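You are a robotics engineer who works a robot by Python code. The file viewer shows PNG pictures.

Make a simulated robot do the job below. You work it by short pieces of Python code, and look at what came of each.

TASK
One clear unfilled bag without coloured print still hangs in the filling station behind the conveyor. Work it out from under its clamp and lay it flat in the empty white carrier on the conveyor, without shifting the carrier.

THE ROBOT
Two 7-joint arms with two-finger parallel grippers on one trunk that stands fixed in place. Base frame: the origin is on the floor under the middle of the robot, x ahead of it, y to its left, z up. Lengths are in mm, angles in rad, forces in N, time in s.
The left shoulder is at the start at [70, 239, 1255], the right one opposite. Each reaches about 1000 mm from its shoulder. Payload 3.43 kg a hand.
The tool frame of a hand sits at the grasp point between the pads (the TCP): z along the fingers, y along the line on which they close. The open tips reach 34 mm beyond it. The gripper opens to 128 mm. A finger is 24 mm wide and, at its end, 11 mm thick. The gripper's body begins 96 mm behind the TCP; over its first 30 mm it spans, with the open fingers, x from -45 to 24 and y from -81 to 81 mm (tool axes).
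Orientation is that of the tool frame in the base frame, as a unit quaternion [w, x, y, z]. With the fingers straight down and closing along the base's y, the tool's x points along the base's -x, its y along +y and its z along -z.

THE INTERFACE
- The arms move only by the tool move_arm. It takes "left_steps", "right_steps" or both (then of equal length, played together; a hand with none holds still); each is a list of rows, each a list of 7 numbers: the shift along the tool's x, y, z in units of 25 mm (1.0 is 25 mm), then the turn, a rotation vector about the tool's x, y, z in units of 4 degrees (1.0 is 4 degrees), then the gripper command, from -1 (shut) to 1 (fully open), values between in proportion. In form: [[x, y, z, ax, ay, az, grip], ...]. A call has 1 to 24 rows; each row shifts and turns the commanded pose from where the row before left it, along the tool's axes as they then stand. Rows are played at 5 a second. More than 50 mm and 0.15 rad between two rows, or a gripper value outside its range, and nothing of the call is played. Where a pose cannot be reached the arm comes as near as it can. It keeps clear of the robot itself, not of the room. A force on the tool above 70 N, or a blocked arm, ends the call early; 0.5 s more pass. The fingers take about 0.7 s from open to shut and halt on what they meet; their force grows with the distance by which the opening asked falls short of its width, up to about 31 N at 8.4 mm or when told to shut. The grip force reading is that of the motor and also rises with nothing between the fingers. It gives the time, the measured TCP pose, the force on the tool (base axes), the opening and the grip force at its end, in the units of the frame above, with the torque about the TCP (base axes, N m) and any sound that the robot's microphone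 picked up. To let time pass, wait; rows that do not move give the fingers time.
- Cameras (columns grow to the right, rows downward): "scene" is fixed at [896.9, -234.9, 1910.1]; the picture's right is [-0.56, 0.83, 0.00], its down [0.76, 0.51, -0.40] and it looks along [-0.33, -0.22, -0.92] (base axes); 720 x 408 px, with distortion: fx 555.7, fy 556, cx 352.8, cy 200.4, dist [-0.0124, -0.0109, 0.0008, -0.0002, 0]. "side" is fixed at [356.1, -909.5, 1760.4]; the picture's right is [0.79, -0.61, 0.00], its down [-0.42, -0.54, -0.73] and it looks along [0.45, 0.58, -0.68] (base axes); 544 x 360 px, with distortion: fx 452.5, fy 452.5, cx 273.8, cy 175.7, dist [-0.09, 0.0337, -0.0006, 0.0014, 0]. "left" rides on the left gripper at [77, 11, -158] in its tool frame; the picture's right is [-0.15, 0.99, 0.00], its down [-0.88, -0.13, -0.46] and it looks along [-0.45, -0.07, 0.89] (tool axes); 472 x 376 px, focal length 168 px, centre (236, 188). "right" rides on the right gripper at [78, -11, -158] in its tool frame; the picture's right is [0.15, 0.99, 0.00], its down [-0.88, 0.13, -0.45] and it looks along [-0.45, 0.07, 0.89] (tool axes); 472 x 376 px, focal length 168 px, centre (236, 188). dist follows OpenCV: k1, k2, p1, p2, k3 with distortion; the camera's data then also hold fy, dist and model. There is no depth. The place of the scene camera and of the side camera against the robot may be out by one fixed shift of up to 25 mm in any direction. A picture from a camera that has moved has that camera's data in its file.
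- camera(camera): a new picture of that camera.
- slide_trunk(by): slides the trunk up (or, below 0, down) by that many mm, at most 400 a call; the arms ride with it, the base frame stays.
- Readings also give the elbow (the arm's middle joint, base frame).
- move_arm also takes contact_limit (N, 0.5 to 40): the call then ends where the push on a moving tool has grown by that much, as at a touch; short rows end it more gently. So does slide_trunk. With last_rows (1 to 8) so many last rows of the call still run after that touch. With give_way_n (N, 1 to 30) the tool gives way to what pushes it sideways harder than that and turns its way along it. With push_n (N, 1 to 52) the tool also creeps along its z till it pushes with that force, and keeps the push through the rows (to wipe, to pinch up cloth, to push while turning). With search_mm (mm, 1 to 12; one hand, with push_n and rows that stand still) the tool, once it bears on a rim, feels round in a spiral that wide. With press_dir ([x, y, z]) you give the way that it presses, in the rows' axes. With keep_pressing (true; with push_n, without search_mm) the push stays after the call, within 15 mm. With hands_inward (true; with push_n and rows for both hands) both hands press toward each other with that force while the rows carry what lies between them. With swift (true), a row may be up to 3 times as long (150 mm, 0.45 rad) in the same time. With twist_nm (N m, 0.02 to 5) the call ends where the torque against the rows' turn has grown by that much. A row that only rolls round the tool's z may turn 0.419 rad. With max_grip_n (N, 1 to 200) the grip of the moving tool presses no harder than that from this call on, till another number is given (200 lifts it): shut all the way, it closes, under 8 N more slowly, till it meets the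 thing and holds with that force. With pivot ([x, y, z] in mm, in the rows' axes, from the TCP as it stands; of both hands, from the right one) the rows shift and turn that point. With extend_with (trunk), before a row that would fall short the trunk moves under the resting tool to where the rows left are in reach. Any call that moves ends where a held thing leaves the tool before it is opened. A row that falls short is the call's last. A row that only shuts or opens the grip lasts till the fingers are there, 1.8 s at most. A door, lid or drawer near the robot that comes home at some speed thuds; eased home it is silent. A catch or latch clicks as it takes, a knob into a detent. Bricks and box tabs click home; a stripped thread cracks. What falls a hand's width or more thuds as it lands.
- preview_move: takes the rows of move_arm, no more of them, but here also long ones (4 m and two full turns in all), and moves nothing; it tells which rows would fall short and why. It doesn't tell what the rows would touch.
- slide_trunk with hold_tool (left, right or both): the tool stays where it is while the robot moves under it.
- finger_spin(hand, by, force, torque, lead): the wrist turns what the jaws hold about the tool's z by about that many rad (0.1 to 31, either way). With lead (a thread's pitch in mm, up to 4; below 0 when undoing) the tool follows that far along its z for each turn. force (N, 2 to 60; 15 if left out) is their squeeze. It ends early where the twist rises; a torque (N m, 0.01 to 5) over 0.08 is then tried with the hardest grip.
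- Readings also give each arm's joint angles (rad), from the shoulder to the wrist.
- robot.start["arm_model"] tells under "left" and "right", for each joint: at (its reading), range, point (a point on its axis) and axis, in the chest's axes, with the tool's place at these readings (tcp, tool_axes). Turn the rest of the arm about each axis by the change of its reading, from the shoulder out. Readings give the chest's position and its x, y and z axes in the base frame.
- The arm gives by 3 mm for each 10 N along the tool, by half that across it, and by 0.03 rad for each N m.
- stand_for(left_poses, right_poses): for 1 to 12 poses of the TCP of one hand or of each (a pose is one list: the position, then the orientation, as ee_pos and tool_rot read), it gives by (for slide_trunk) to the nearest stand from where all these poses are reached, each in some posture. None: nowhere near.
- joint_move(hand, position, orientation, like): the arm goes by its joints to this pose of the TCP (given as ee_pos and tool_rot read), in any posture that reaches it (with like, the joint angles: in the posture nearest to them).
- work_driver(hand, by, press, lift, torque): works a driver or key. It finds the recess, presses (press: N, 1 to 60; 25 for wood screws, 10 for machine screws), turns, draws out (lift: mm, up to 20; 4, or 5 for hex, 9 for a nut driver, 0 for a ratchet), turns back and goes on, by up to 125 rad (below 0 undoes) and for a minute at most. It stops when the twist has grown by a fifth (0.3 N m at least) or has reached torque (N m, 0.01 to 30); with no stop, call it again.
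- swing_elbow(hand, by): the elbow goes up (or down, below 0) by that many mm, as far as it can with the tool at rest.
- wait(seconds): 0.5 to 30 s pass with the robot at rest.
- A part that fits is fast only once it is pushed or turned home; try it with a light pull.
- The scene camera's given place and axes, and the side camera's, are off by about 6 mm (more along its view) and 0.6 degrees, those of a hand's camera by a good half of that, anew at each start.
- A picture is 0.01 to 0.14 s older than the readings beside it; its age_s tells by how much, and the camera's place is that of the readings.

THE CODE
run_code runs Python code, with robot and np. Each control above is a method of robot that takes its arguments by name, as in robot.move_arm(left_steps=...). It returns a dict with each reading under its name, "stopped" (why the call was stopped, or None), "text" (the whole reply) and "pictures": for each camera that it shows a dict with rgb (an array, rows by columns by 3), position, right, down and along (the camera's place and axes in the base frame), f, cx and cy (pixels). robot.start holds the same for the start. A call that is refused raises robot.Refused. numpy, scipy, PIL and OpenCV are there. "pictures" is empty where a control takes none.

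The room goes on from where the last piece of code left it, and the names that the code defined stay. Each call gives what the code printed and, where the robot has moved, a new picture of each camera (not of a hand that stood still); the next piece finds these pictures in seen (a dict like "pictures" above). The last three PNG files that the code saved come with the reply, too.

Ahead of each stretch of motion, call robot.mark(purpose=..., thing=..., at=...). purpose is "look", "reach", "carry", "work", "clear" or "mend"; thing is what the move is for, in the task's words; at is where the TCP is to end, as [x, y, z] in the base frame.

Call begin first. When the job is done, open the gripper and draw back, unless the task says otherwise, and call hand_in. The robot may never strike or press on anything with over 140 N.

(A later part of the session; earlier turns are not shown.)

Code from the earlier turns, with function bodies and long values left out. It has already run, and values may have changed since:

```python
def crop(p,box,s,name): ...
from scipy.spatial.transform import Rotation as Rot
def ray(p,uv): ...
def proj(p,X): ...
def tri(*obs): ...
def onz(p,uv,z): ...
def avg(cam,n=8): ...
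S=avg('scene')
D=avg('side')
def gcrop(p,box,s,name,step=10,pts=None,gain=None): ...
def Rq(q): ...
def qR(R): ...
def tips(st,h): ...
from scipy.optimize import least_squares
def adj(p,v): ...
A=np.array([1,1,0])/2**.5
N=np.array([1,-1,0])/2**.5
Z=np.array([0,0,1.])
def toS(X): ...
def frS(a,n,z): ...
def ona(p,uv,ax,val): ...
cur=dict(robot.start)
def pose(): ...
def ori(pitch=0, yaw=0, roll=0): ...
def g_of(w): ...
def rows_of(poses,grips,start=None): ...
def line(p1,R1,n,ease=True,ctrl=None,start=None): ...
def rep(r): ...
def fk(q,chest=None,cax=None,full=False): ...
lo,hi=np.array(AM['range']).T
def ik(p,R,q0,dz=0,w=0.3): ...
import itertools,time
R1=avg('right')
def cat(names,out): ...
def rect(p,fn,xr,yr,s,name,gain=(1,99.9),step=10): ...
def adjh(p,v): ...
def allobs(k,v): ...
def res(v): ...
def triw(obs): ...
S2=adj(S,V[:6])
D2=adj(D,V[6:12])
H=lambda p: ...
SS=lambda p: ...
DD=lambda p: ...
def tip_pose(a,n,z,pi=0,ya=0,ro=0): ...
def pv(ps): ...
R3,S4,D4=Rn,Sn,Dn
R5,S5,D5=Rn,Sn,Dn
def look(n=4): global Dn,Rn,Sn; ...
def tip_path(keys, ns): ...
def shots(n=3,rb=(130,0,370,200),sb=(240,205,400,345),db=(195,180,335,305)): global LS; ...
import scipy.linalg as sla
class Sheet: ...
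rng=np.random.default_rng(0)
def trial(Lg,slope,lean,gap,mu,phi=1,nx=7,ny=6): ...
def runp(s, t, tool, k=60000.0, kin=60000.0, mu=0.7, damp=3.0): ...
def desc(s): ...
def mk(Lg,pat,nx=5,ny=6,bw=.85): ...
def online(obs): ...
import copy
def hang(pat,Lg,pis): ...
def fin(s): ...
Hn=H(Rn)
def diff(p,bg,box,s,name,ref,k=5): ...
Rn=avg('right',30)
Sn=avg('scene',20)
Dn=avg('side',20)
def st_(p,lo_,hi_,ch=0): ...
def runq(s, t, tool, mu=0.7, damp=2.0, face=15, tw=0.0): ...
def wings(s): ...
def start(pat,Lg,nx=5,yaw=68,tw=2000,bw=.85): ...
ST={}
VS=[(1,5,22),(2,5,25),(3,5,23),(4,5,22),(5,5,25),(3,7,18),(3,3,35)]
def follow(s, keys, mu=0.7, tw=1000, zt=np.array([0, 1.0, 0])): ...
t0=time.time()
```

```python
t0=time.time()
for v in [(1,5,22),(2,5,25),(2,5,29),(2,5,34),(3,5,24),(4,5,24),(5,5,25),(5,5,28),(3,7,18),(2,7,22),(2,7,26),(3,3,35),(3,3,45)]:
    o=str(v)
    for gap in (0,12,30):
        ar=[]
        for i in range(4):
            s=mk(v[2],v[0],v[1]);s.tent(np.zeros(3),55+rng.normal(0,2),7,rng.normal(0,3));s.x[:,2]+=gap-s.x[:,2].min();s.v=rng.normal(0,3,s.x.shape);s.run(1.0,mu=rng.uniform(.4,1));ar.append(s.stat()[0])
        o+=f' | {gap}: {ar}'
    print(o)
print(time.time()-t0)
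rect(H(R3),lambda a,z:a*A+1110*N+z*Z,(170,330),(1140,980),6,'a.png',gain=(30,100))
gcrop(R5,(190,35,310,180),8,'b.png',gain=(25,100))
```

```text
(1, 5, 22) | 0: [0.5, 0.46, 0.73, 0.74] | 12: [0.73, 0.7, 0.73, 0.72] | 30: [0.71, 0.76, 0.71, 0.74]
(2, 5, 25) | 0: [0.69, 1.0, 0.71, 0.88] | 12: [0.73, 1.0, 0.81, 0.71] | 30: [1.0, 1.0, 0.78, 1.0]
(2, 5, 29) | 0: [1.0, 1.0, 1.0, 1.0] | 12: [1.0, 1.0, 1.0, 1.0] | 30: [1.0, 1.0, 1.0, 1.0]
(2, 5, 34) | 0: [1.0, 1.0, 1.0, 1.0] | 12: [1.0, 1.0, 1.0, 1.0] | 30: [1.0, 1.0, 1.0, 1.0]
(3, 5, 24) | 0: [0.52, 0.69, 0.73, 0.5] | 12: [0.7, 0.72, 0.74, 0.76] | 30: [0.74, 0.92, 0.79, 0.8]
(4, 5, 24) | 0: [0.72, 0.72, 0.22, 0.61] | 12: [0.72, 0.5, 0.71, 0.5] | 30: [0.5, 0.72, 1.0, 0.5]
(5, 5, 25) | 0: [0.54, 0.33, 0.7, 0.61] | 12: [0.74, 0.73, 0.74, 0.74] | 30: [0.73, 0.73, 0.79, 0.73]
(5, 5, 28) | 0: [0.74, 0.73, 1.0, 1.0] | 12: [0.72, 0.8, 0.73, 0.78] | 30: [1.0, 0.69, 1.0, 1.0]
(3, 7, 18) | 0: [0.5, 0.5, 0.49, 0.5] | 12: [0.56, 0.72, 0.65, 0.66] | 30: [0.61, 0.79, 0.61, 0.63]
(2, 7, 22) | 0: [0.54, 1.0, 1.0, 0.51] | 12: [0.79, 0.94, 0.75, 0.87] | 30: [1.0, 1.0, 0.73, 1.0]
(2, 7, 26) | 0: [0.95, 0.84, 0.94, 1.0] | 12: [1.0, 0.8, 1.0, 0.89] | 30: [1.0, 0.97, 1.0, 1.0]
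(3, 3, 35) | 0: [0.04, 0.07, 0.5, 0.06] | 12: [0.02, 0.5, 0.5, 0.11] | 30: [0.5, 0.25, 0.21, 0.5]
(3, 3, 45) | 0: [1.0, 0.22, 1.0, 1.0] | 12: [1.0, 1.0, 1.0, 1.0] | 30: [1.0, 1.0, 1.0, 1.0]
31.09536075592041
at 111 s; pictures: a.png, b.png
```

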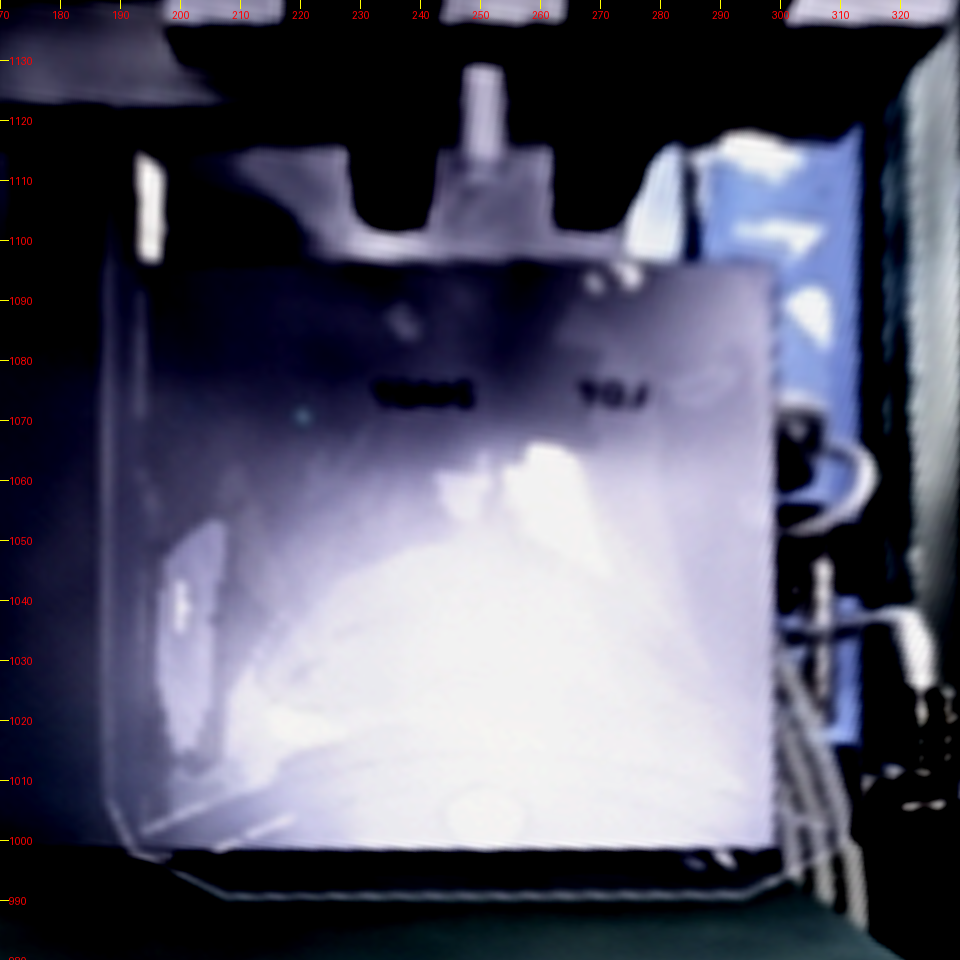

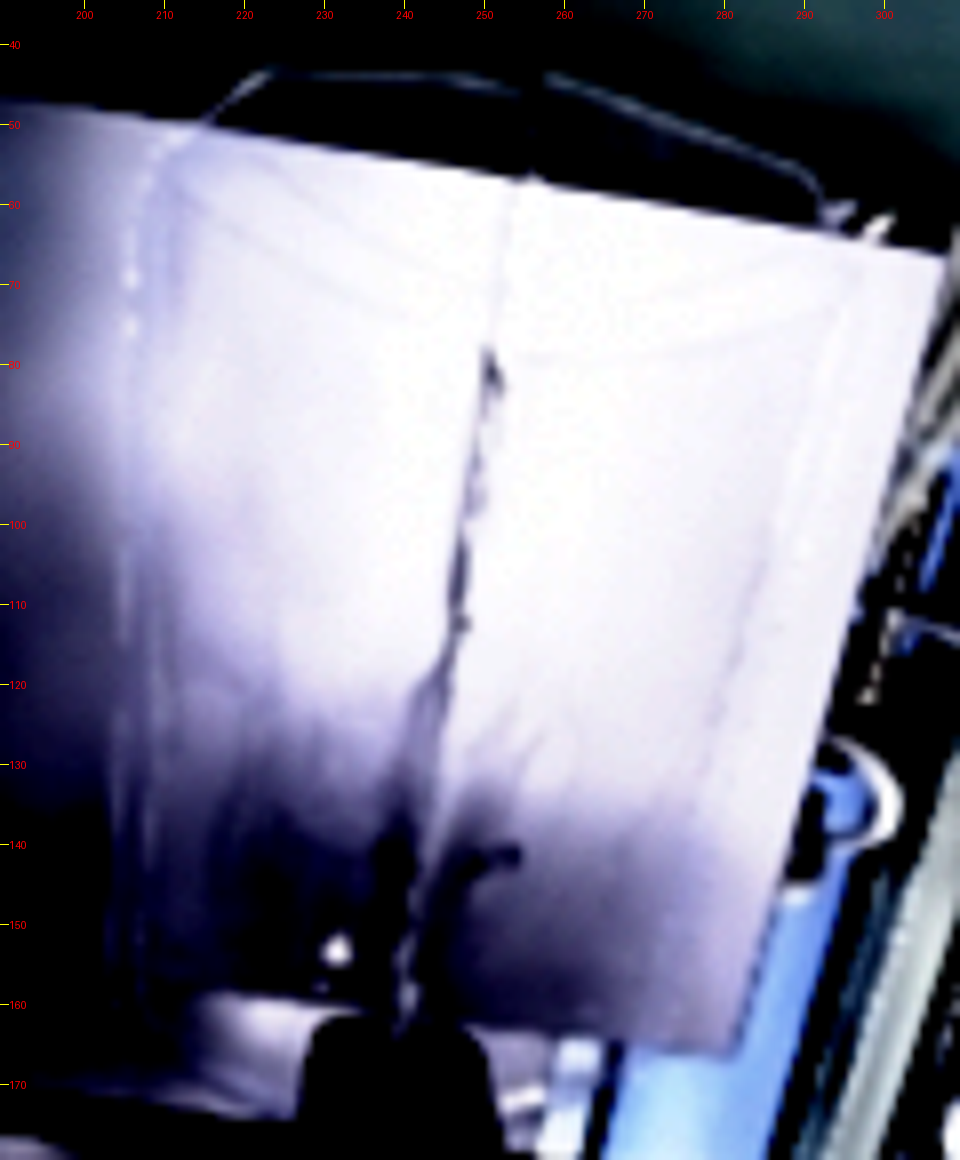

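```python
def runm(s,t,ids,fn,mu=.7,damp=2.,dt=.001):
    w=np.ones(s.n);w[ids]=0
    G=(s.Dm*w)@s.Dm.T;WD=w[:,None]*s.Dm.T;I=5e-3*np.eye(len(s.E))
    for k in range(int(t/dt)):
        a=-s.Q@(s.x+.001*s.v)-damp*s.v;a[:,2]-=9810
        x=s.x+dt*(s.v+dt*a)
        if len(ids):x[ids]=fn((k+1)*dt)
        d=s.Dm@s.x;u=d/np.linalg.norm(d,axis=1)[:,None];cf=sla.cho_factor(G*(u@u.T)+I,check_finite=False);ln=np.zeros(s.n);lt=np.zeros((s.n,2))
        for it in range(3):
            lam=sla.cho_solve(cf,np.linalg.norm(s.Dm@x,axis=1)-s.L,check_finite=False);x-=WD@(u*lam[:,None])
            l2=np.maximum(ln-x[:,2],0)*w;x[:,2]+=l2-ln;ln=l2
            t2=lt-(x-s.x)[:,:2];t2*=np.minimum(1,mu*ln/(np.linalg.norm(t2,axis=1)+1e-12))[:,None];x[:,:2]+=t2-lt;lt=t2
        s.v=(x-s.x)/dt;s.x=x
def flat(s,ang,anchor,z=400):
    c,sn=np.cos(np.radians(ang)),np.sin(np.radians(ang));U=s.U-s.U[anchor]
    s.x=np.c_[U[:,0]*c+U[:,1]*sn,0*U[:,0],U[:,0]*sn-U[:,1]*c+z];s.v=rng.normal(0,30,s.x.shape)*[0,1,0]
MV=[(1,5,22),(2,5,25),(3,5,24),(3,7,17),(3,7,20),(4,7,18),(2,7,20),(3,9,16)]
for v in MV:
    o=str(v)
    for ang in (15,30,45):
        s=mk(v[2],v[0],v[1],6 if v[1]<9 else 8);nx=s.nx;flat(s,ang,nx-1);ids=[nx-1,nx-2,2*nx-1];X0=s.x[ids].copy();runm(s,2,ids,lambda t:X0,damp=4)
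        o+=f' | c{ang} top{(s.x[s.top]-X0[0]).round()} A{(s.x[0]-X0[0]).round()} dy{np.ptp(s.x[:,1]):.0f}'
    flat(s,0,s.top);ids=[s.top-1,s.top,s.top+1,s.top+nx];X0=s.x[ids].copy();runm(s,2,ids,lambda t:X0,damp=4);o+=f' | mid dy{np.ptp(s.x[:,1]):.0f}'
    print(o)
```

```text
(1, 5, 22) | c15 top[-52. -19. -23.] A[-79. -68. -54.] dy114 | c30 top[-55.   0. -32.] A[-111.    0.  -64.] dy0 | c45 top[-45.  -0. -45.] A[-91.  -0. -91.] dy0 | mid dy0
(2, 5, 25) | c15 top[-62.  -2. -17.] A[-123.   -7.  -33.] dy9 | c30 top[-55.   0. -32.] A[-111.    0.  -64.] dy0 | c45 top[-45.  -0. -45.] A[-91.  -0. -91.] dy0 | mid dy0
(3, 5, 24) | c15 top[-54.  18. -22.] A[-91.  61. -51.] dy104 | c30 top[-55.   0. -32.] A[-111.   -0.  -64.] dy0 | c45 top[-45.   0. -45.] A[-91.   0. -91.] dy0 | mid dy0
(3, 7, 17) | c15 top[-44.  27. -29.] A[-71.  72. -65.] dy125 | c30 top[-52. -12. -34.] A[-101.  -35.  -69.] dy58 | c45 top[-45.  -0. -45.] A[-91.  -0. -91.] dy0 | mid dy31
(3, 7, 20) | c15 top[-53. -18. -26.] A[-102.  -45.  -58.] dy89 | c30 top[-55.  -4. -32.] A[-110.  -10.  -65.] dy18 | c45 top[-45.  -0. -45.] A[-91.  -0. -91.] dy0 | mid dy0
(4, 7, 18) | c15 top[-42. -16. -25.] A[-33. -59. -72.] dy87 | c30 top[-55.   3. -32.] A[-109.   13.  -65.] dy16 | c45 top[-45.   1. -45.] A[-90.   2. -91.] dy3 | mid dy6
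(2, 7, 20) | c15 top[-30.  31. -32.] A[-35.  77. -76.] dy126 | c30 top[-48. -19. -34.] A[-90. -52. -70.] dy73 | c45 top[-45.   0. -45.] A[-91.   1. -91.] dy1 | mid dy0
(3, 9, 16) | c15 top[-48. -23. -30.] A[-89. -57. -66.] dy98 | c30 top[-49.  18. -36.] A[-92.  46. -73.] dy75 | c45 top[-45.   0. -45.] A[-91.   0. -91.] dy0 | mid dy42
at 111 s; pictures: none, as the robot has not moved
```

```python
def fkh(h,q,dz=0):
    M=robot.start['arm_model'][h];chest=np.array(cur['chest position'])+[0,0,dz];C=np.array(cur['chest axes']).T
    R=np.eye(3);t=np.zeros(3);pts=[]
    for i in range(7):
        p=np.array(M['point'][i]);ax=np.array(M['axis'][i]);ax=ax/np.linalg.norm(ax)
        pts.append(chest+C@(R@p+t));Ri=Rot.from_rotvec(ax*(q[i]-M['at'][i])).as_matrix();t=t+R@(p-Ri@p);R=R@Ri
    return chest+C@(R@np.array(M['tcp'])+t),C@R@np.array(M['tool_axes']).T,pts
def ikh(h,p,R,q0,dz=0):
    def f(q):
        a,b,_=fkh(h,q,dz);return np.r_[a-p,300*Rot.from_matrix(b.T@R).as_rotvec(),.3*(q-q0)]
    s=least_squares(f,np.clip(q0,lo+.021,hi-.021),bounds=(lo+.02,hi-.02));return s.x,np.linalg.norm(s.fun[:6])
ql=np.array(cur['left_joint angles'])
for ya in (-44,-30,-15):
  for ro in (0,180):
    q=ql.copy()
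    if ro:q[6]+=2
    for k in ((255,670,1120,0),(232,700,1115,0),(245,685,1150,40),(240,690,1180,80)):
        q,e=ikh('left',*tip_pose(*k,ya,ro),q);print(ya,ro,k,q,round(e,1),toS(fkh('left',q)[2][3]).round())
q=np.array(cur['right_joint angles'])
for k in ((215,725,1150,3,50),(215,725,1150,3,64),(215,725,1150,12,50),(215,725,1150,12,64),(150,760,1200,70,20),(170,780,1200,132,-35),(222,715,1135,132,-35),(222,712,1090,90,-90),(222,825,982,90,-90),(222,825,982,90,-90)):
    q,e=ikh('right',*tip_pose(*k),q);print(k,q,round(e,1),toS(fkh('right',q)[2][3]).round())
X,e=triw([(D2,(293,113)),(Hn,(381,146))]);print('fixture',toS(X),e)
```

```text
-44 0 (255, 670, 1120, 0) [ 1.55  0.11 -1.94  1.3  -2.32 -0.51 -2.37] 0.0 [ 535.  172. 1235.]
-44 0 (232, 700, 1115, 0) [ 1.54  0.01 -1.94  1.19 -2.33 -0.52 -2.35] 0.0 [ 506.  199. 1229.]
-44 0 (245, 685, 1150, 40) [ 2.16 -0.29 -2.55  1.14 -2.47 -0.67 -1.52] 0.0 [ 371.  227. 1459.]
-44 0 (240, 690, 1180, 80) [ 2.36 -0.38 -2.55  1.11 -2.84 -0.89 -1.06] 123.3 [ 304.  212. 1515.]
-44 180 (255, 670, 1120, 0) [ 0.96  0.01 -0.88  1.3  -1.27  0.72 -1.02] 0.0 [ 461.  152. 1025.]
-44 180 (232, 700, 1115, 0) [ 0.97 -0.08 -0.88  1.19 -1.27  0.72 -1.07] 0.0 [ 435.  178. 1033.]
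-44 180 (245, 685, 1150, 40) [ 1.47 -0.08 -1.16  1.14 -1.51  1.09 -0.43] 0.0 [ 474.  225. 1223.]
-44 180 (240, 690, 1180, 80) [ 1.89 -0.38 -1.57  0.67 -1.23  1.48 -0.48] 46.4 [ 346.  273. 1374.]
-30 0 (255, 670, 1120, 0) [ 1.22  0.18 -1.43  1.54 -2.21  0.06 -2.86] 0.0 [ 537.  132. 1111.]
-30 0 (232, 700, 1115, 0) [ 1.22  0.09 -1.45  1.44 -2.21  0.04 -2.86] 0.0 [ 513.  161. 1113.]
-30 0 (245, 685, 1150, 40) [ 1.7   0.01 -1.58  1.39 -1.57  0.71 -2.98] 11.8 [ 501.  200. 1312.]
-30 0 (240, 690, 1180, 80) [ 1.8  -0.33 -1.38  0.96 -1.57  1.52 -2.98] 82.5 [ 373.  269. 1351.]
-30 180 (255, 670, 1120, 0) [ 1.03  0.13 -1.15  1.54 -1.82  0.29 -0.31] 0.0 [ 503.  126. 1045.]
-30 180 (232, 700, 1115, 0) [ 1.04  0.04 -1.18  1.44 -1.79  0.27 -0.36] 0.0 [ 480.  154. 1050.]
-30 180 (245, 685, 1150, 40) [ 1.53 -0.02 -1.31  1.34 -1.71  0.94  0.04] 0.0 [ 494.  211. 1246.]
-30 180 (240, 690, 1180, 80) [ 1.89 -0.38 -1.57  0.69 -1.26  1.46 -0.21] 42.6 [ 346.  272. 1376.]
-15 0 (255, 670, 1120, 0) [ 0.9   0.06 -1.08  1.71 -2.84  0.5  -2.61] 0.0 [463. 125. 999.]
-15 0 (232, 700, 1115, 0) [ 0.88 -0.03 -1.06  1.6  -2.84  0.48 -2.68] 0.0 [430. 150. 996.]
-15 0 (245, 685, 1150, 40) [ 1.32 -0.13 -1.04  1.47 -2.22  1.26 -2.79] 0.0 [ 455.  229. 1168.]
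-15 0 (240, 690, 1180, 80) [ 1.85 -0.38 -1.46  0.76 -1.44  1.5  -2.98] 43.9 [ 348.  274. 1366.]
-15 180 (255, 670, 1120, 0) [ 0.73 -0.05 -0.86  1.71 -2.63  0.6   0.09] 0.0 [401. 125. 952.]
-15 180 (232, 700, 1115, 0) [ 0.75 -0.13 -0.87  1.6  -2.67  0.56  0.08] 0.0 [377. 149. 959.]
-15 180 (245, 685, 1150, 40) [ 1.21 -0.21 -0.87  1.47 -2.36  1.4   0.23] 0.0 [ 420.  238. 1127.]
-15 180 (240, 690, 1180, 80) [ 1.9  -0.38 -1.57  0.72 -1.3   1.46  0.08] 41.1 [ 345.  272. 1378.]
(215, 725, 1150, 3, 50) [ 0.22  0.76 -0.01  2.34 -2.84  0.93 -2.57] 0.0 [-255.  497.  959.]
(215, 725, 1150, 3, 64) [ 0.15  1.02 -0.03  2.21 -2.51  0.54 -2.64] 0.0 [-330.  522. 1039.]
(215, 725, 1150, 12, 50) [ 0.35  0.9  -0.12  2.35 -2.72  1.1  -2.47] 0.0 [-266.  541. 1015.]
(215, 725, 1150, 12, 64) [ 0.27  1.1  -0.09  2.22 -2.36  0.72 -2.65] 0.0 [-327.  546. 1074.]
(150, 760, 1200, 70, 20) [ 1.56  0.96 -1.    1.73 -1.83  1.99 -2.08] 0.0 [-165.  644. 1272.]
(170, 780, 1200, 132, -35) [ 1.76  0.8  -1.47  0.63 -0.93  1.99 -1.66] 0.0 [ -96.  642. 1321.]
(222, 715, 1135, 132, -35) [ 1.64  0.9  -1.46  1.08 -0.87  1.69 -1.46] 0.0 [-135.  646. 1280.]
(222, 712, 1090, 90, -90) [ 1.81  0.82 -1.68  1.5  -1.41  1.65 -0.12] 0.0 [-107.  641. 1328.]
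(222, 825, 982, 90, -90) [ 1.63  0.73 -1.72  1.05 -1.48  1.5  -0.47] 0.0 [ -63.  644. 1273.]
(222, 825, 982, 90, -90) [ 1.63  0.73 -1.72  1.05 -1.48  1.5  -0.47] 0.0 [ -63.  644. 1273.]
fixture [ 494.96  845.33 1104.1 ] [array([ 5.8, 13.4]), array([ 8.9, 18.1])]
at 111 s; pictures: none, as the robot has not moved
```

```python
def poseh(h):return np.array(cur[h+'_ee_pos']),Rq(cur[h+'_tool_rot'])
def tiph(h):
    p,R=poseh(h);return toS(p+34*R[:,2])
def rep2(r):
    cur.update({k:v for k,v in r.items() if k!='pictures'});print('stop',r['stopped'],'t',r.get('clock'))
    for h in('left','right'):
        p,R=poseh(h);z=toS(R[:,2]);print(h,'tip',tiph(h),'pitch %.1f yaw %.1f'%(-np.degrees(np.arcsin(z[2])),np.degrees(np.arctan2(z[0],z[1]))),'F',toS(r[h+'_ft_force']),'open',r[h+'_opening'],'gf',r[h+'_gripper_force'],r[h+'_joint angles'],toS(r[h+'_elbow']).round())
def hand_pts(p,R):
    P_=[[x,y,z] for x in(-12,12) for y in(-25,25) for z in(34,0,-40,-80)]+[[x,y,z] for x in(-45,-10,26) for y in(-90,-45,0,45,90) for z in(-96,-130,-165)]+[[x,y,z] for x in(65,102) for y in(-28,28) for z in(-150,-195)]+[[-80,y,z] for y in(-22,22) for z in(-130,-185)]+[[45*np.cos(a),45*np.sin(a),z] for a in np.arange(0,6.2,.78) for z in(-200,-240,-280)]
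    return p+np.array(P_)@R.T
from scipy.spatial.distance import cdist
def clear(pl,pr):return [int(cdist(hand_pts(*a),hand_pts(*b)).min()) for a,b in zip(pl,pr)]
print('frame post',ona(D2,(215,125),Z,802),ona(D2,(203,121),Z,802),'glass',ona(D2,(380,132),Z,802))
X,e=triw([(H(R1),(384,188)),(Hn,(381,146))]);print('fixture',toS(X),e,proj(D2,X))
n=22
pr=line(*tip_pose(215,720,1160,14,25),n,start=poseh('right'))
pl=line(*tip_pose(285,668,1112,-14,-50,180),n,start=poseh('left'),ctrl=frS(400,580,1160))
rr=rows_of(pr,[-1]*n,poseh('right'));rl=rows_of(pl,np.linspace(1,g_of(22),n),poseh('left'))
print(np.abs(rl).max(0),np.linalg.norm(np.array(rl)[:,3:6],axis=1).max()*np.radians(4))
print(robot.preview_move(right_steps=rr,left_steps=rl)['text']);print(clear(pl,pr))
for h,ps in(('left',pl),('right',pr)):
    q=np.array(cur[h+'_joint angles'])
    for i,(p,R) in enumerate(ps):
        q,e=ikh(h,p,R,q)
        if i%3==0:pp=fkh(h,q)[2];print(h,i,q,round(e,1),'el',toS(pp[3]).round(),'wr',toS(pp[5]).round(),'low',int(hand_pts(p,R)[:,2].min()))
```

```text
frame post [876.99 529.15 802.  ] [895.2  481.23 802.  ] glass [ 911.5  1104.01  802.  ]
fixture [ 592.29  998.25 1081.9 ] [array([2. , 1.9]), array([-0.7, -2. ])] [[361.56 115.66]]
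[0.39 0.24 0.41 1.07 1.16 0.83 1.  ] 0.12462610828216408
every row is in reach
[90, 81, 72, 61, 52, 47, 49, 50, 54, 54, 53, 58, 52, 49, 51, 56, 64, 72, 80, 74, 69, 65]
left 0 [ 1.97  0.04 -1.48  1.21 -1.18  1.78 -1.87] 0.0 el [ 488.  170. 1426.] wr [ 375.  476. 1513.] low 1242
left 3 [ 1.88  0.04 -1.45  1.09 -1.11  1.73 -1.85] 0.0 el [ 498.  179. 1388.] wr [ 430.  498. 1480.] low 1212
left 6 [ 1.75  0.04 -1.39  0.94 -1.01  1.66 -1.82] 0.0 el [ 508.  189. 1337.] wr [ 493.  516. 1422.] low 1178
left 9 [ 1.6   0.04 -1.31  0.84 -0.89  1.56 -1.78] 0.0 el [ 513.  194. 1277.] wr [ 545.  524. 1342.] low 1148
left 12 [ 1.44  0.04 -1.22  0.81 -0.77  1.41 -1.72] 0.0 el [ 514.  190. 1210.] wr [ 567.  522. 1250.] low 1125
left 15 [ 1.27  0.04 -1.13  0.86 -0.67  1.21 -1.67] 0.0 el [ 506.  179. 1141.] wr [ 556.  513. 1161.] low 1065
left 18 [ 1.12  0.03 -1.05  0.93 -0.6   1.01 -1.65] 0.0 el [ 486.  169. 1081.] wr [ 522.  505. 1091.] low 1014
left 21 [ 1.   -0.01 -0.99  0.99 -0.54  0.88 -1.66] 0.0 el [ 462.  162. 1039.] wr [ 486.  500. 1047.] low 981
right 0 [ 1.97  0.47 -2.49  2.11 -2.61  1.99 -0.63] 0.0 el [  19.  604. 1384.] wr [ 219.  479. 1141.] low 1034
right 3 [ 2.    0.49 -2.51  2.15 -2.64  1.95 -0.64] 0.0 el [   7.  605. 1393.] wr [ 206.  477. 1151.] low 1042
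right 6 [ 2.04  0.52 -2.53  2.21 -2.67  1.9  -0.67] 0.0 el [  -9.  606. 1405.] wr [ 188.  475. 1163.] low 1052
right 9 [ 2.09  0.57 -2.55  2.27 -2.72  1.83 -0.7 ] 0.0 el [ -31.  607. 1417.] wr [ 168.  475. 1177.] low 1064
right 12 [ 2.13  0.63 -2.55  2.32 -2.77  1.77 -0.76] 0.0 el [ -60.  610. 1422.] wr [ 148.  475. 1192.] low 1076
right 15 [ 2.17  0.69 -2.55  2.36 -2.82  1.69 -0.82] 0.0 el [ -90.  612. 1426.] wr [ 130.  478. 1206.] low 1088
right 18 [ 2.2   0.75 -2.55  2.39 -2.84  1.62 -0.87] 0.7 el [-115.  612. 1428.] wr [ 115.  480. 1218.] low 1098
right 21 [ 2.23  0.78 -2.55  2.4  -2.84  1.56 -0.91] 3.1 el [-132.  610. 1430.] wr [ 106.  482. 1228.] low 1105
at 111 s; pictures: scene, side
```

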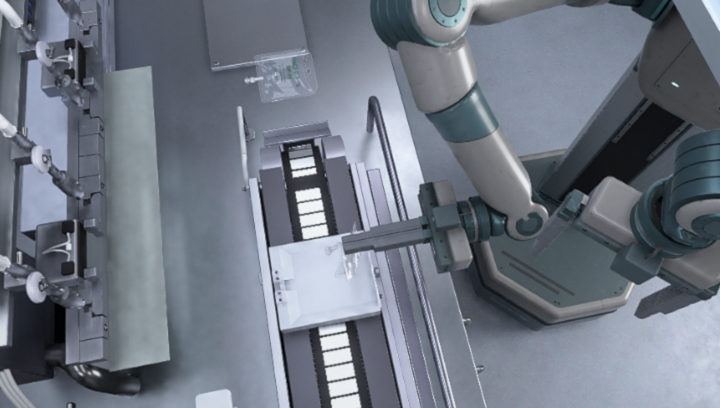

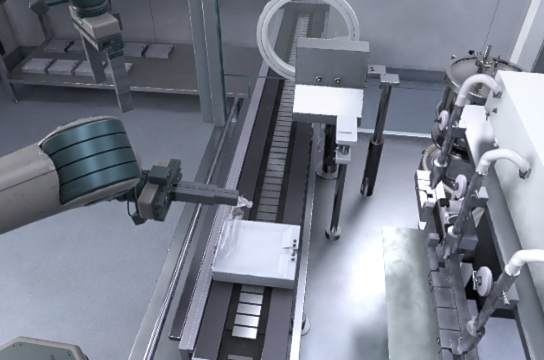

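```python
pr=line(*tip_pose(215,722,1160,15,25),14,start=poseh('right'));pr+= [pr[-1]]*(n-14)
rr=rows_of(pr,[-1]*n,poseh('right'));t=robot.preview_move(right_steps=rr,left_steps=rl)['text'];print(t,clear(pl,pr))
assert 'every' in t
robot.mark(purpose="mend",thing="clear unfilled bag",at=[float(x) for x in pl[-1][0]])
r=robot.move_arm(right_steps=rr,left_steps=rl);rep2(r)
def look2(n=6,sb=(310,185,440,310),db=(165,150,275,275),lb=(150,60,320,230),rb=(140,10,340,200)):
    global Rn,Sn,Dn,Ln
    Sn=avg('scene',n);Dn=avg('side',n);Ln=avg('left',n);Rn=avg('right',n)
    gcrop(Ln,lb,5,'c1.png',gain=(3,100));gcrop(Rn,rb,4.5,'c2.png',gain=(3,100));cat(['c1.png','c2.png'],'a.png')
    gcrop(Sn,sb,7.5,'c1.png',gain=(3,100));gcrop(Dn,db,7.5,'c2.png',gain=(1,100));cat(['c1.png','c2.png'],'b.png')
time.sleep(2);look2()
```

```text
every row is in reach [89, 80, 70, 61, 57, 61, 65, 71, 69, 72, 79, 80, 80, 81, 80, 80, 82, 85, 84, 77, 71, 67]
stop None t 116.8
left tip [ 283.78  665.58 1113.47] pitch -13.9 yaw -50.2 F [ 0.35  0.21 -0.6 ] open 22.2 gf 0.2 [0.993, 0.012, -0.984, 1.038, -0.567, 0.859, -1.632] [ 466.  155. 1037.]
right tip [ 213.99  721.21 1160.53] pitch 14.8 yaw 25.0 F [0.07 0.92 0.3 ] open 1.5 gf 5.0 [2.155, 0.86, -2.407, 2.414, -2.85, 1.597, -1.028] [-155.  620. 1398.]
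at 117 s; pictures: scene, right, left, side, a.png, b.png
```

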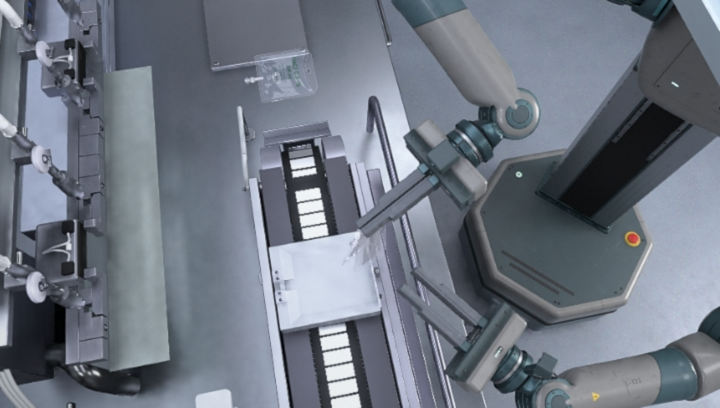

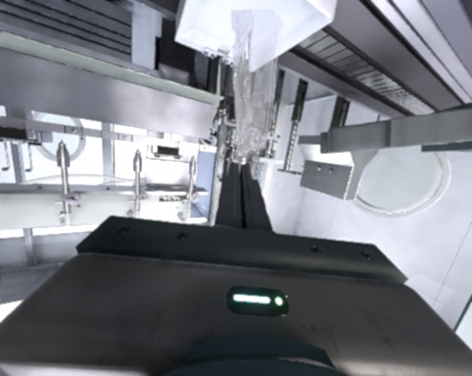

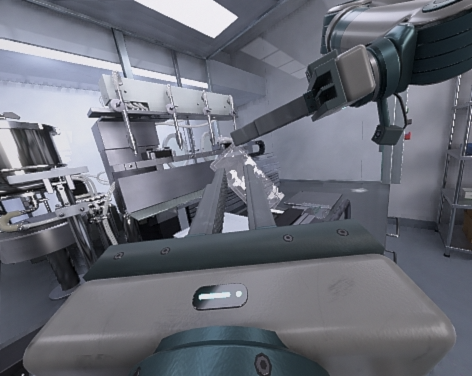

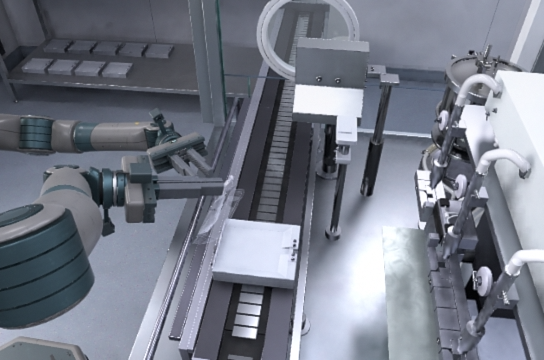

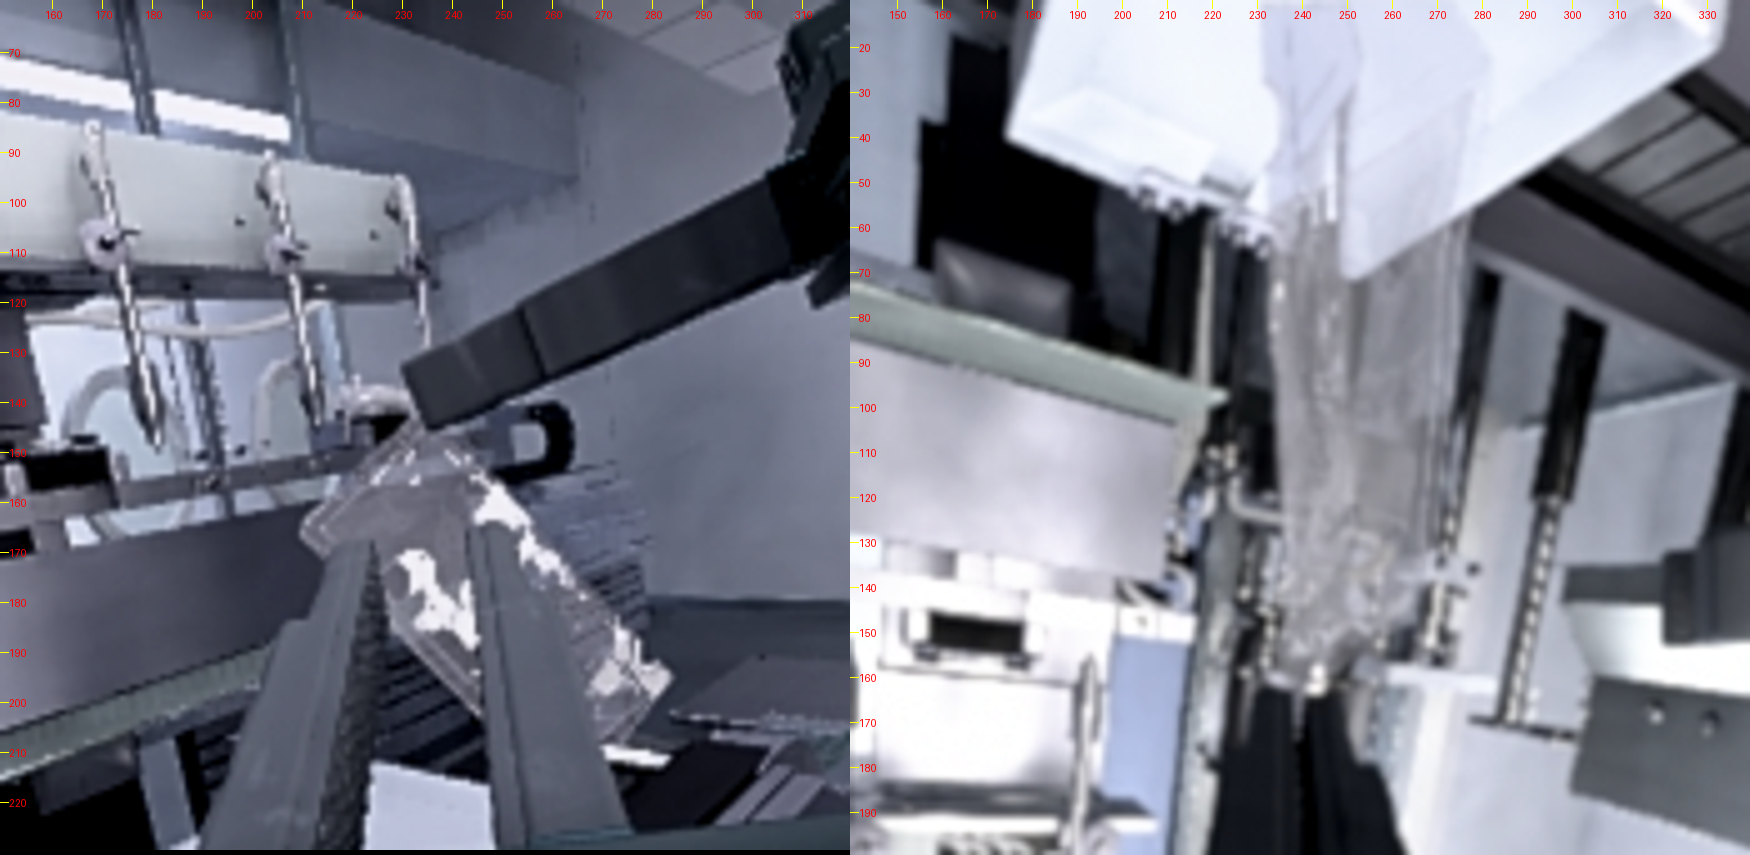

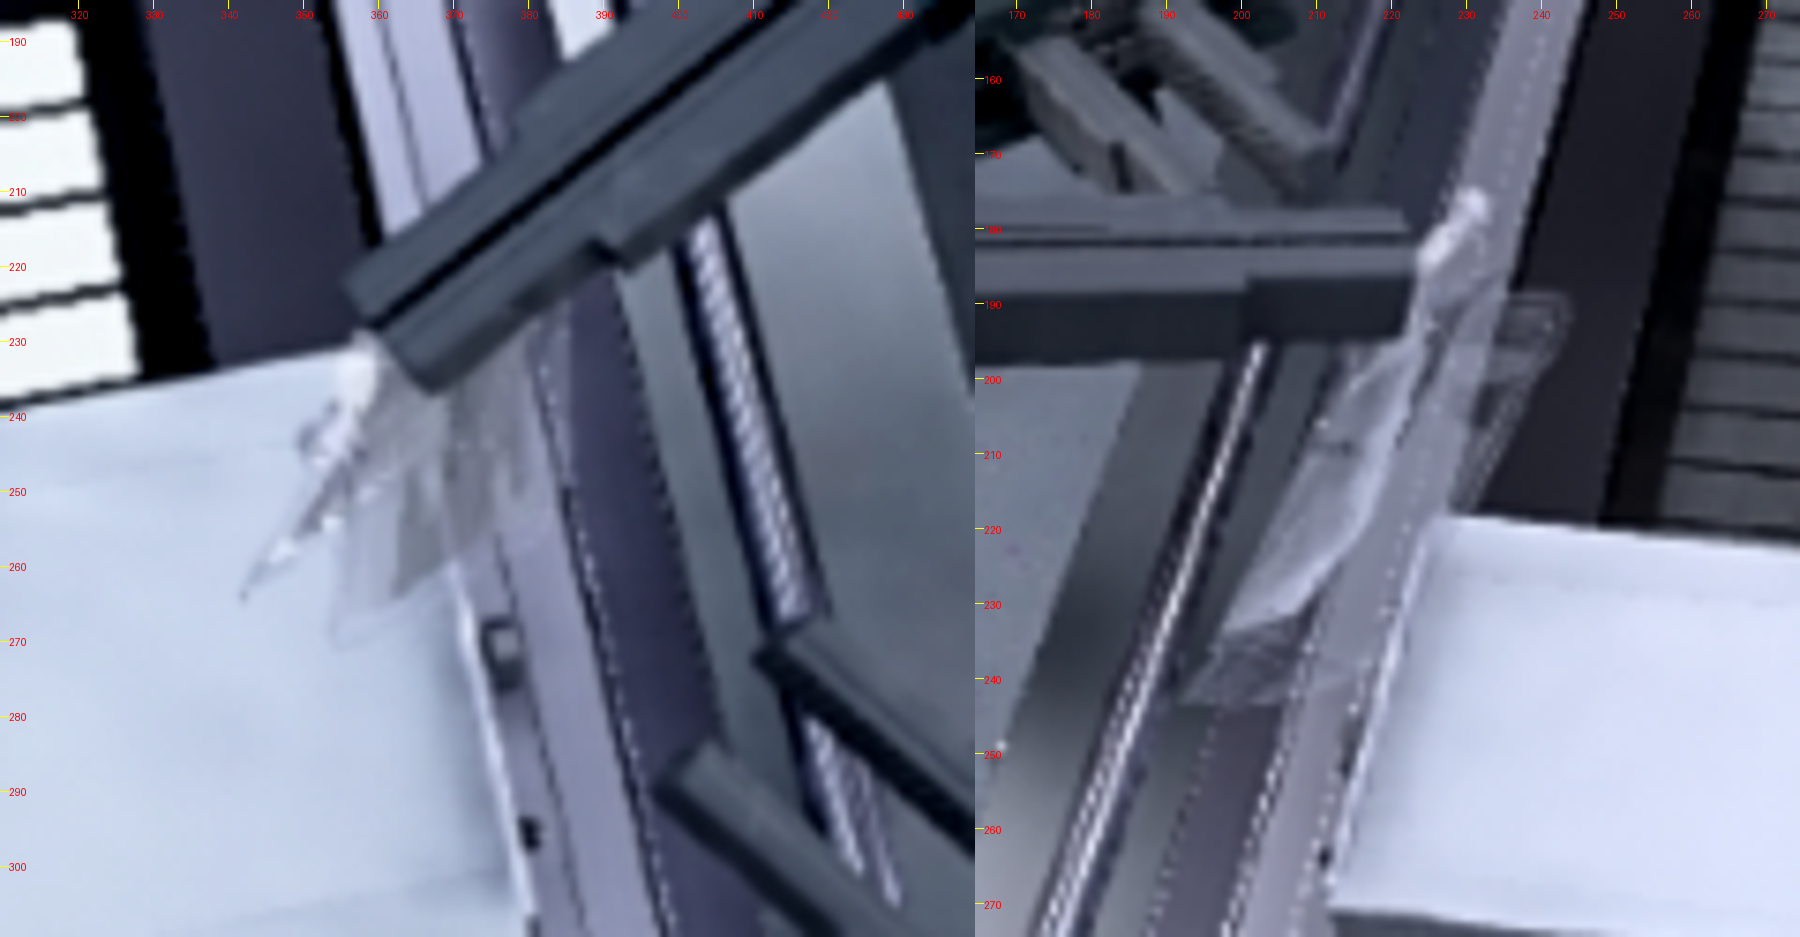

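```python
for nm,ob in {'A':[(S2,(342,264.5)),(D2,(244,189))],'B':[(S2,(354,271)),(H(Rn),(272,133))],'end':[(D2,(191,243)),(Ln,(284,195))]}.items():
    X,e=triw(ob);d=toS(X)-tiph('right');print(nm,toS(X),e,np.degrees(np.arctan2(d[1],d[0])),proj(Ln,X))
n=14
pr=line(*tip_pose(210,722,1160,20,75),n,start=poseh('right'));rr=rows_of(pr,[-1]*n,poseh('right'))
t=robot.preview_move(right_steps=rr)['text'];print(t)
q=np.array(cur['right_joint angles'])
for i,(p,R) in enumerate(pr):
    q,e=ikh('right',p,R,q);pp=fkh('right',q)[2]
    if i%3==1:print(q,round(e,1),toS(pp[3]).round(),toS(pp[5]).round())
assert 'every' in t
robot.mark(purpose="mend",thing="clear unfilled bag",at=[float(x) for x in pr[-1][0]])
r=robot.move_arm(right_steps=rr);rep2(r)
time.sleep(1);look2(4)
```

```text
A [ 248.68  756.96 1123.05] [array([-0.3,  0.1]), array([-0.4,  0. ])] 45.859437697680846 [[210.11 165.14]]
B [ 260.71  737.1  1105.82] [array([2.5, 2.2]), array([-3.5,  0.2])] 18.783587663101752 [[214.07 176.38]]
end [ 161.15  666.53 1048.91] [array([ 1.2, -0.3]), array([ 1.3, -0. ])] -134.01337709792492 [[285.26 194.98]]
every row is in reach
[ 2.24  0.89 -2.48  2.41 -2.84  1.45 -1.06] 11.6 [-175.  615. 1413.] [  91.  495. 1243.]
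[ 0.77  1.1  -0.65  2.4  -2.83  1.33 -2.04] 0.0 [-265.  600. 1123.] [  45.  528. 1237.]
[ 0.73  1.28 -0.63  2.32 -2.61  0.93 -2.16] 0.0 [-324.  586. 1168.] [   5.  573. 1243.]
[ 0.76  1.39 -0.69  2.2  -2.27  0.6  -2.46] 0.0 [-354.  575. 1204.] [ -22.  621. 1249.]
[ 0.82  1.42 -0.74  2.1  -1.83  0.48 -2.91] 0.0 [-360.  572. 1215.] [ -35.  656. 1252.]
stop None t 120.2
left tip [ 283.83  665.67 1113.34] pitch -13.7 yaw -50.2 F [ 0.21 -0.35 -0.5 ] open 22.2 gf 0.1 [0.993, 0.012, -0.984, 1.037, -0.567, 0.86, -1.632] [ 466.  155. 1037.]
right tip [ 212.37  719.49 1164.2 ] pitch 20.9 yaw 65.7 F [ 0.71 -0.28 -0.9 ] open 1.5 gf 5.0 [2.056, 1.424, -2.079, 2.229, -2.447, 0.51, -2.122] [-356.  576. 1283.]
at 120 s; pictures: scene, right, side, a.png, b.png
```

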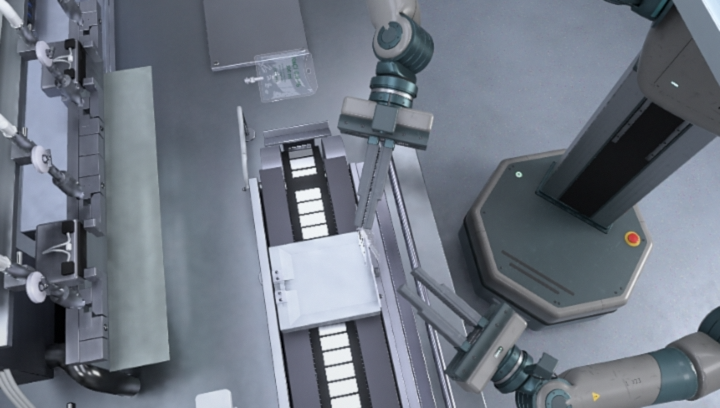

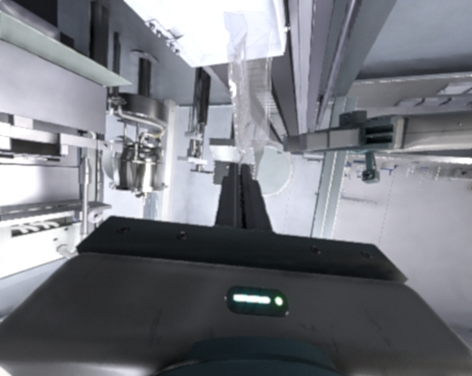

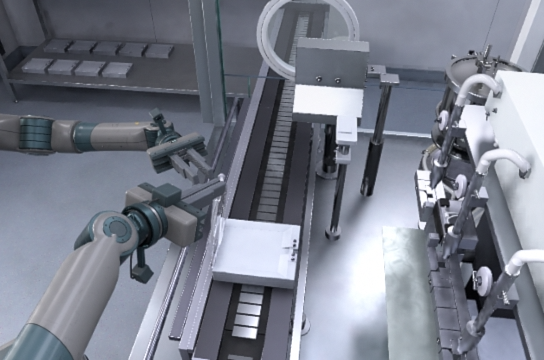

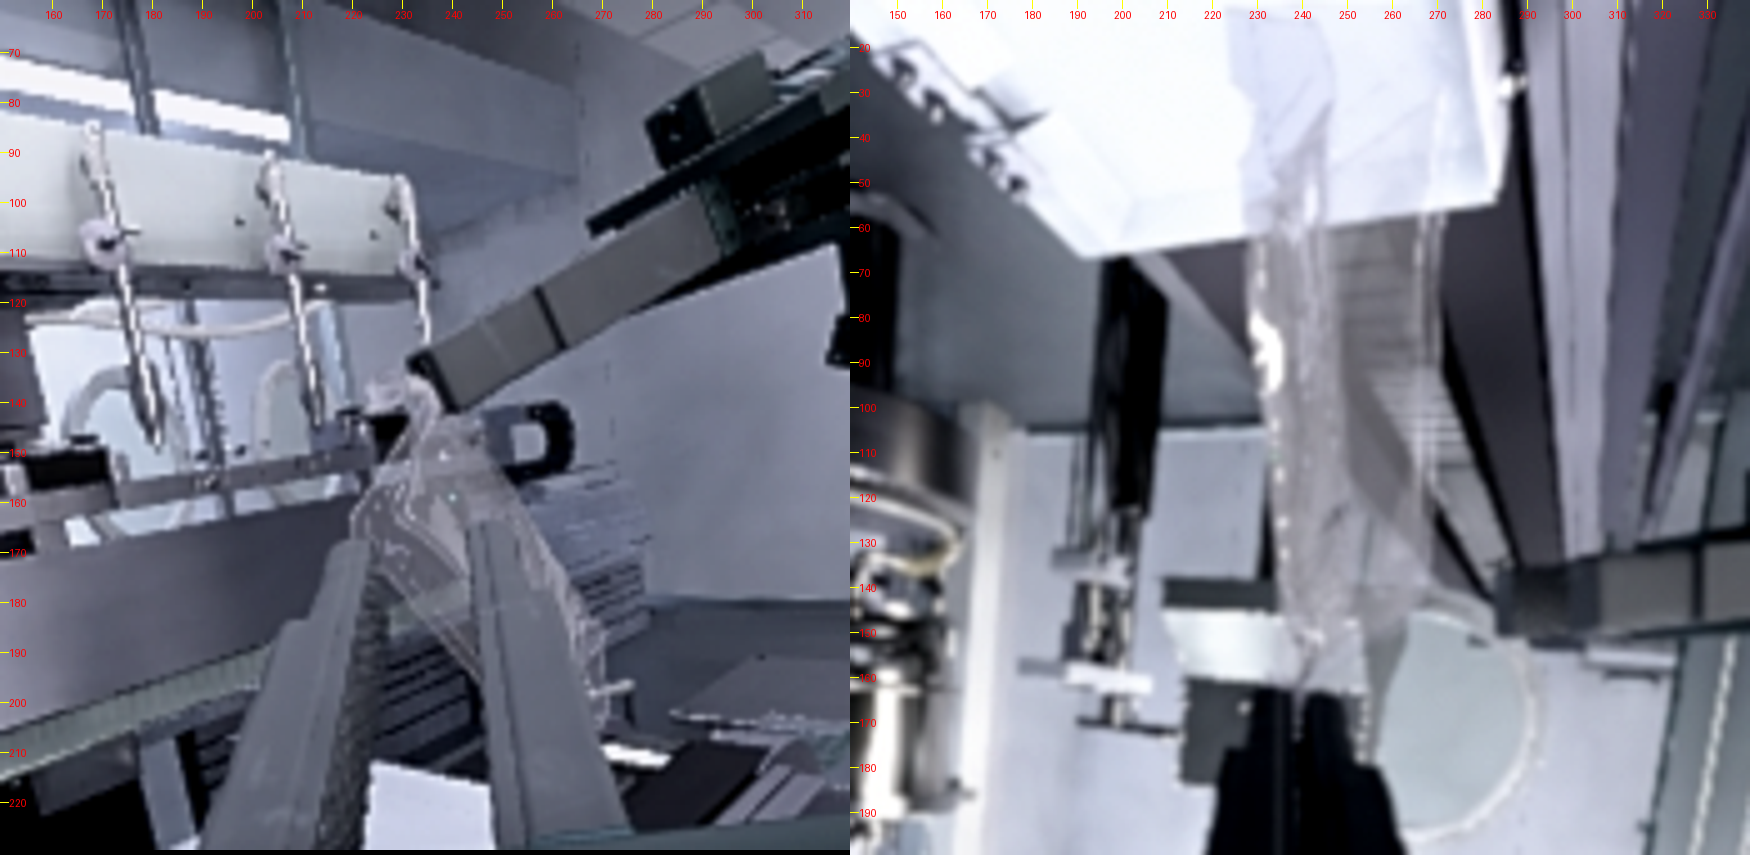

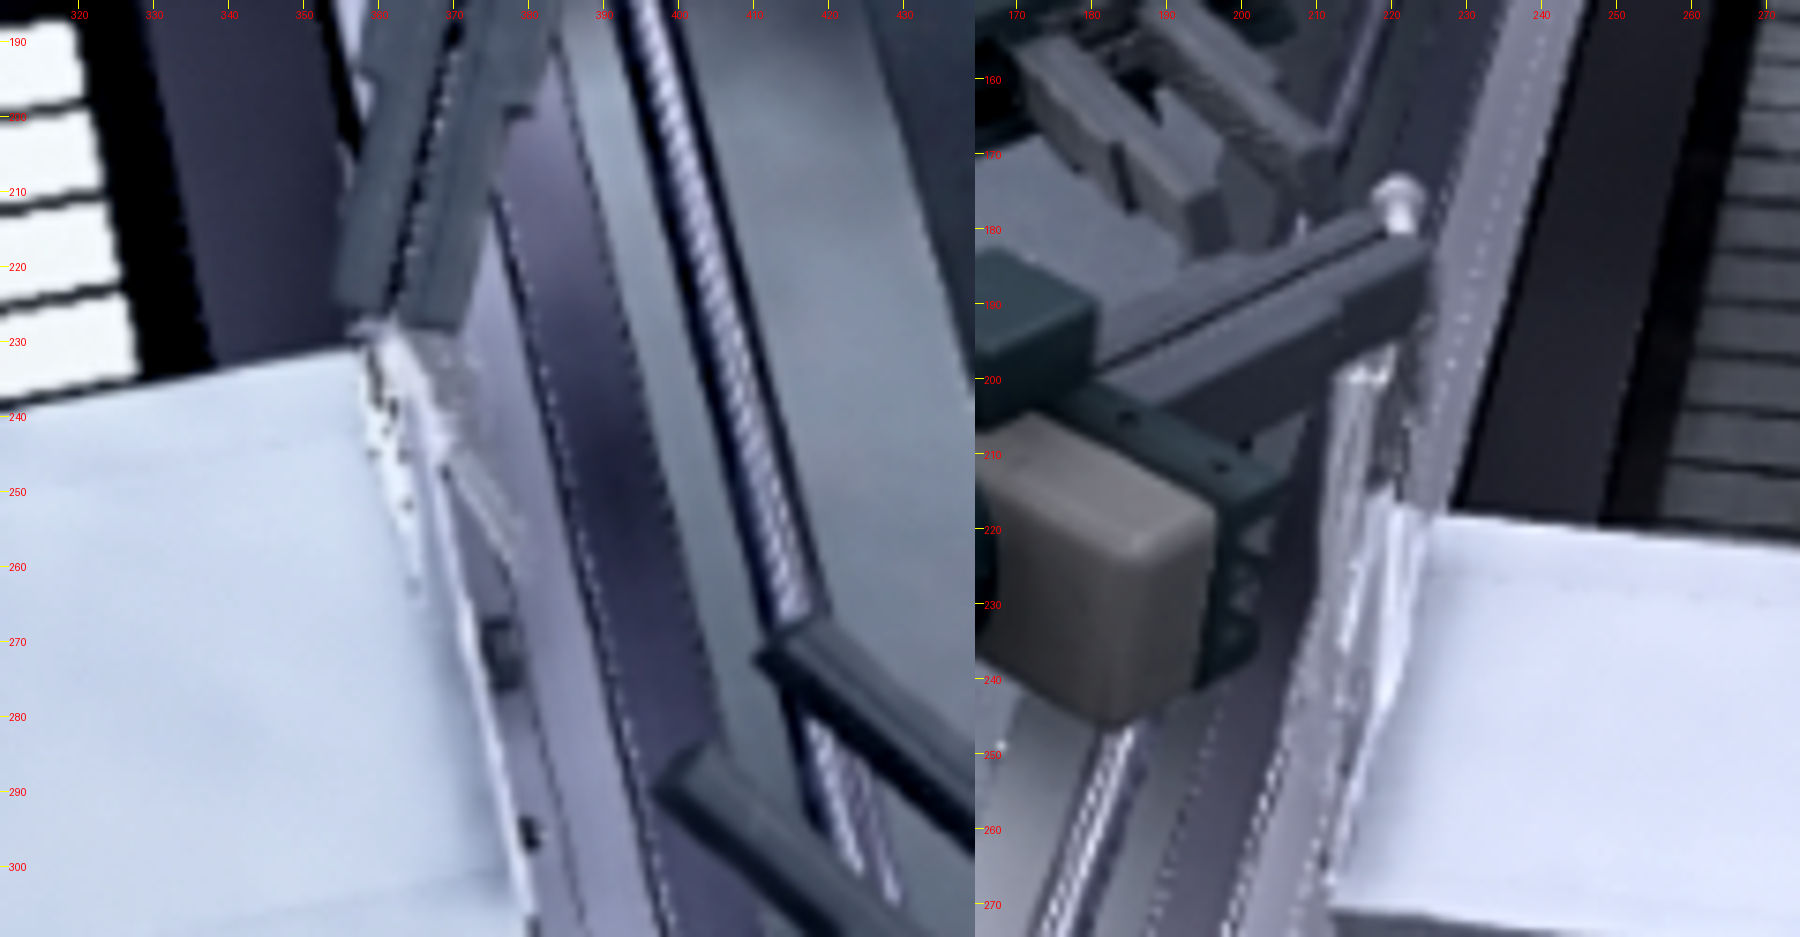

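```python
print(r['text'])
Sn=avg('scene',12);Ln=avg('left',12);Rn=avg('right',12);Dn=avg('side',12)
TLn=tips(cur,'left');TRn=tips(cur,'right')
gcrop(Ln,(205,120,280,215),11,'a.png',pts=proj(Ln,np.vstack([TLn,TRn])),gain=(3,100),step=5)
diff(Sn,S,(345,215,420,300),12,'b.png',(295,295,325,312),k=2)
gcrop(Rn,(215,105,300,180),11,'c.png',pts=proj(H(Rn),TLn),gain=(3,100),step=5)
for nm,ob in {'A':[(S2,(365,265)),(Ln,(219.5,164))],'B':[(S2,(378.5,263)),(H(Rn),(269,134))],'B2':[(S2,(378.5,263)),(Ln,(228,164))]}.items():
    X,e=triw(ob);d=toS(X)-tiph('right');print(nm,toS(X),e,np.degrees(np.arctan2(d[1],d[0])),proj(Ln,X),proj(H(Rn),X),proj(D2,X))
print(proj(S2,TLn))
```

```text
clock: 120.2
left_ee_pos: [674.4, -237.1, 1105.3]
left_tool_rot: [0.58, 0.416, -0.457, 0.531]
left_ft_force: [-0.1, 0.4, -0.5]
left_wrist_torque: [0.02, 0.0, 0.0]
left_opening: 22.2
left_gripper_force: 0.1
left_joint angles: [0.993, 0.012, -0.984, 1.037, -0.567, 0.86, -1.632]
left_elbow: [439.2, 220.5, 1037.0]
right_ee_pos: [629.2, -369.8, 1176.3]
right_tool_rot: [0.557, -0.14, 0.811, 0.107]
right_ft_force: [0.3, 0.7, -0.9]
right_wrist_torque: [0.02, 0.0, -0.01]
right_opening: 1.5
right_gripper_force: 5.0
right_joint angles: [2.056, 1.424, -2.079, 2.229, -2.447, 0.51, -2.122]
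right_elbow: [155.6, -658.9, 1283.0]
right joints allow a turn about the tool's z of: [5.236, -1.047]
trunk travel left (down, up): [-735.0, 205.0]
chest position: [4.2, -2.8, 1253.7]
chest axes: [[1.0, 0.0, -0.0037], [0.0, 1.0, 0.0022], [0.0037, -0.0022, 1.0]]
A [ 256.32  723.9  1124.7 ] [array([-0.,  0.]), array([ 0., -0.])] 5.72816606675935 [[219.54 163.98]] [[249.47 147.21]] [[227.85 184.24]]
B [ 252.15  699.32 1105.78] [array([1.6, 0. ]), array([-1.7, -0.2])] -26.889378634286242 [[234.59 175.18]] [[267.31 133.79]] [[216.1  191.38]]
B2 [ 257.14  704.04 1123.95] [array([-0.1,  0.2]), array([ 0.2, -0.1])] -19.046733766474983 [[228.21 163.9 ]] [[263.   147.62]] [[218.19 183.34]]
[[400.62 284.33]
 [396.13 289.99]
 [405.24 282.52]
 [400.64 288.33]
 [409.55 273.05]
 [413.93 267.54]
 [414.38 270.94]
 [418.86 265.28]]
at 120 s; pictures: a.png, b.png, c.png
```

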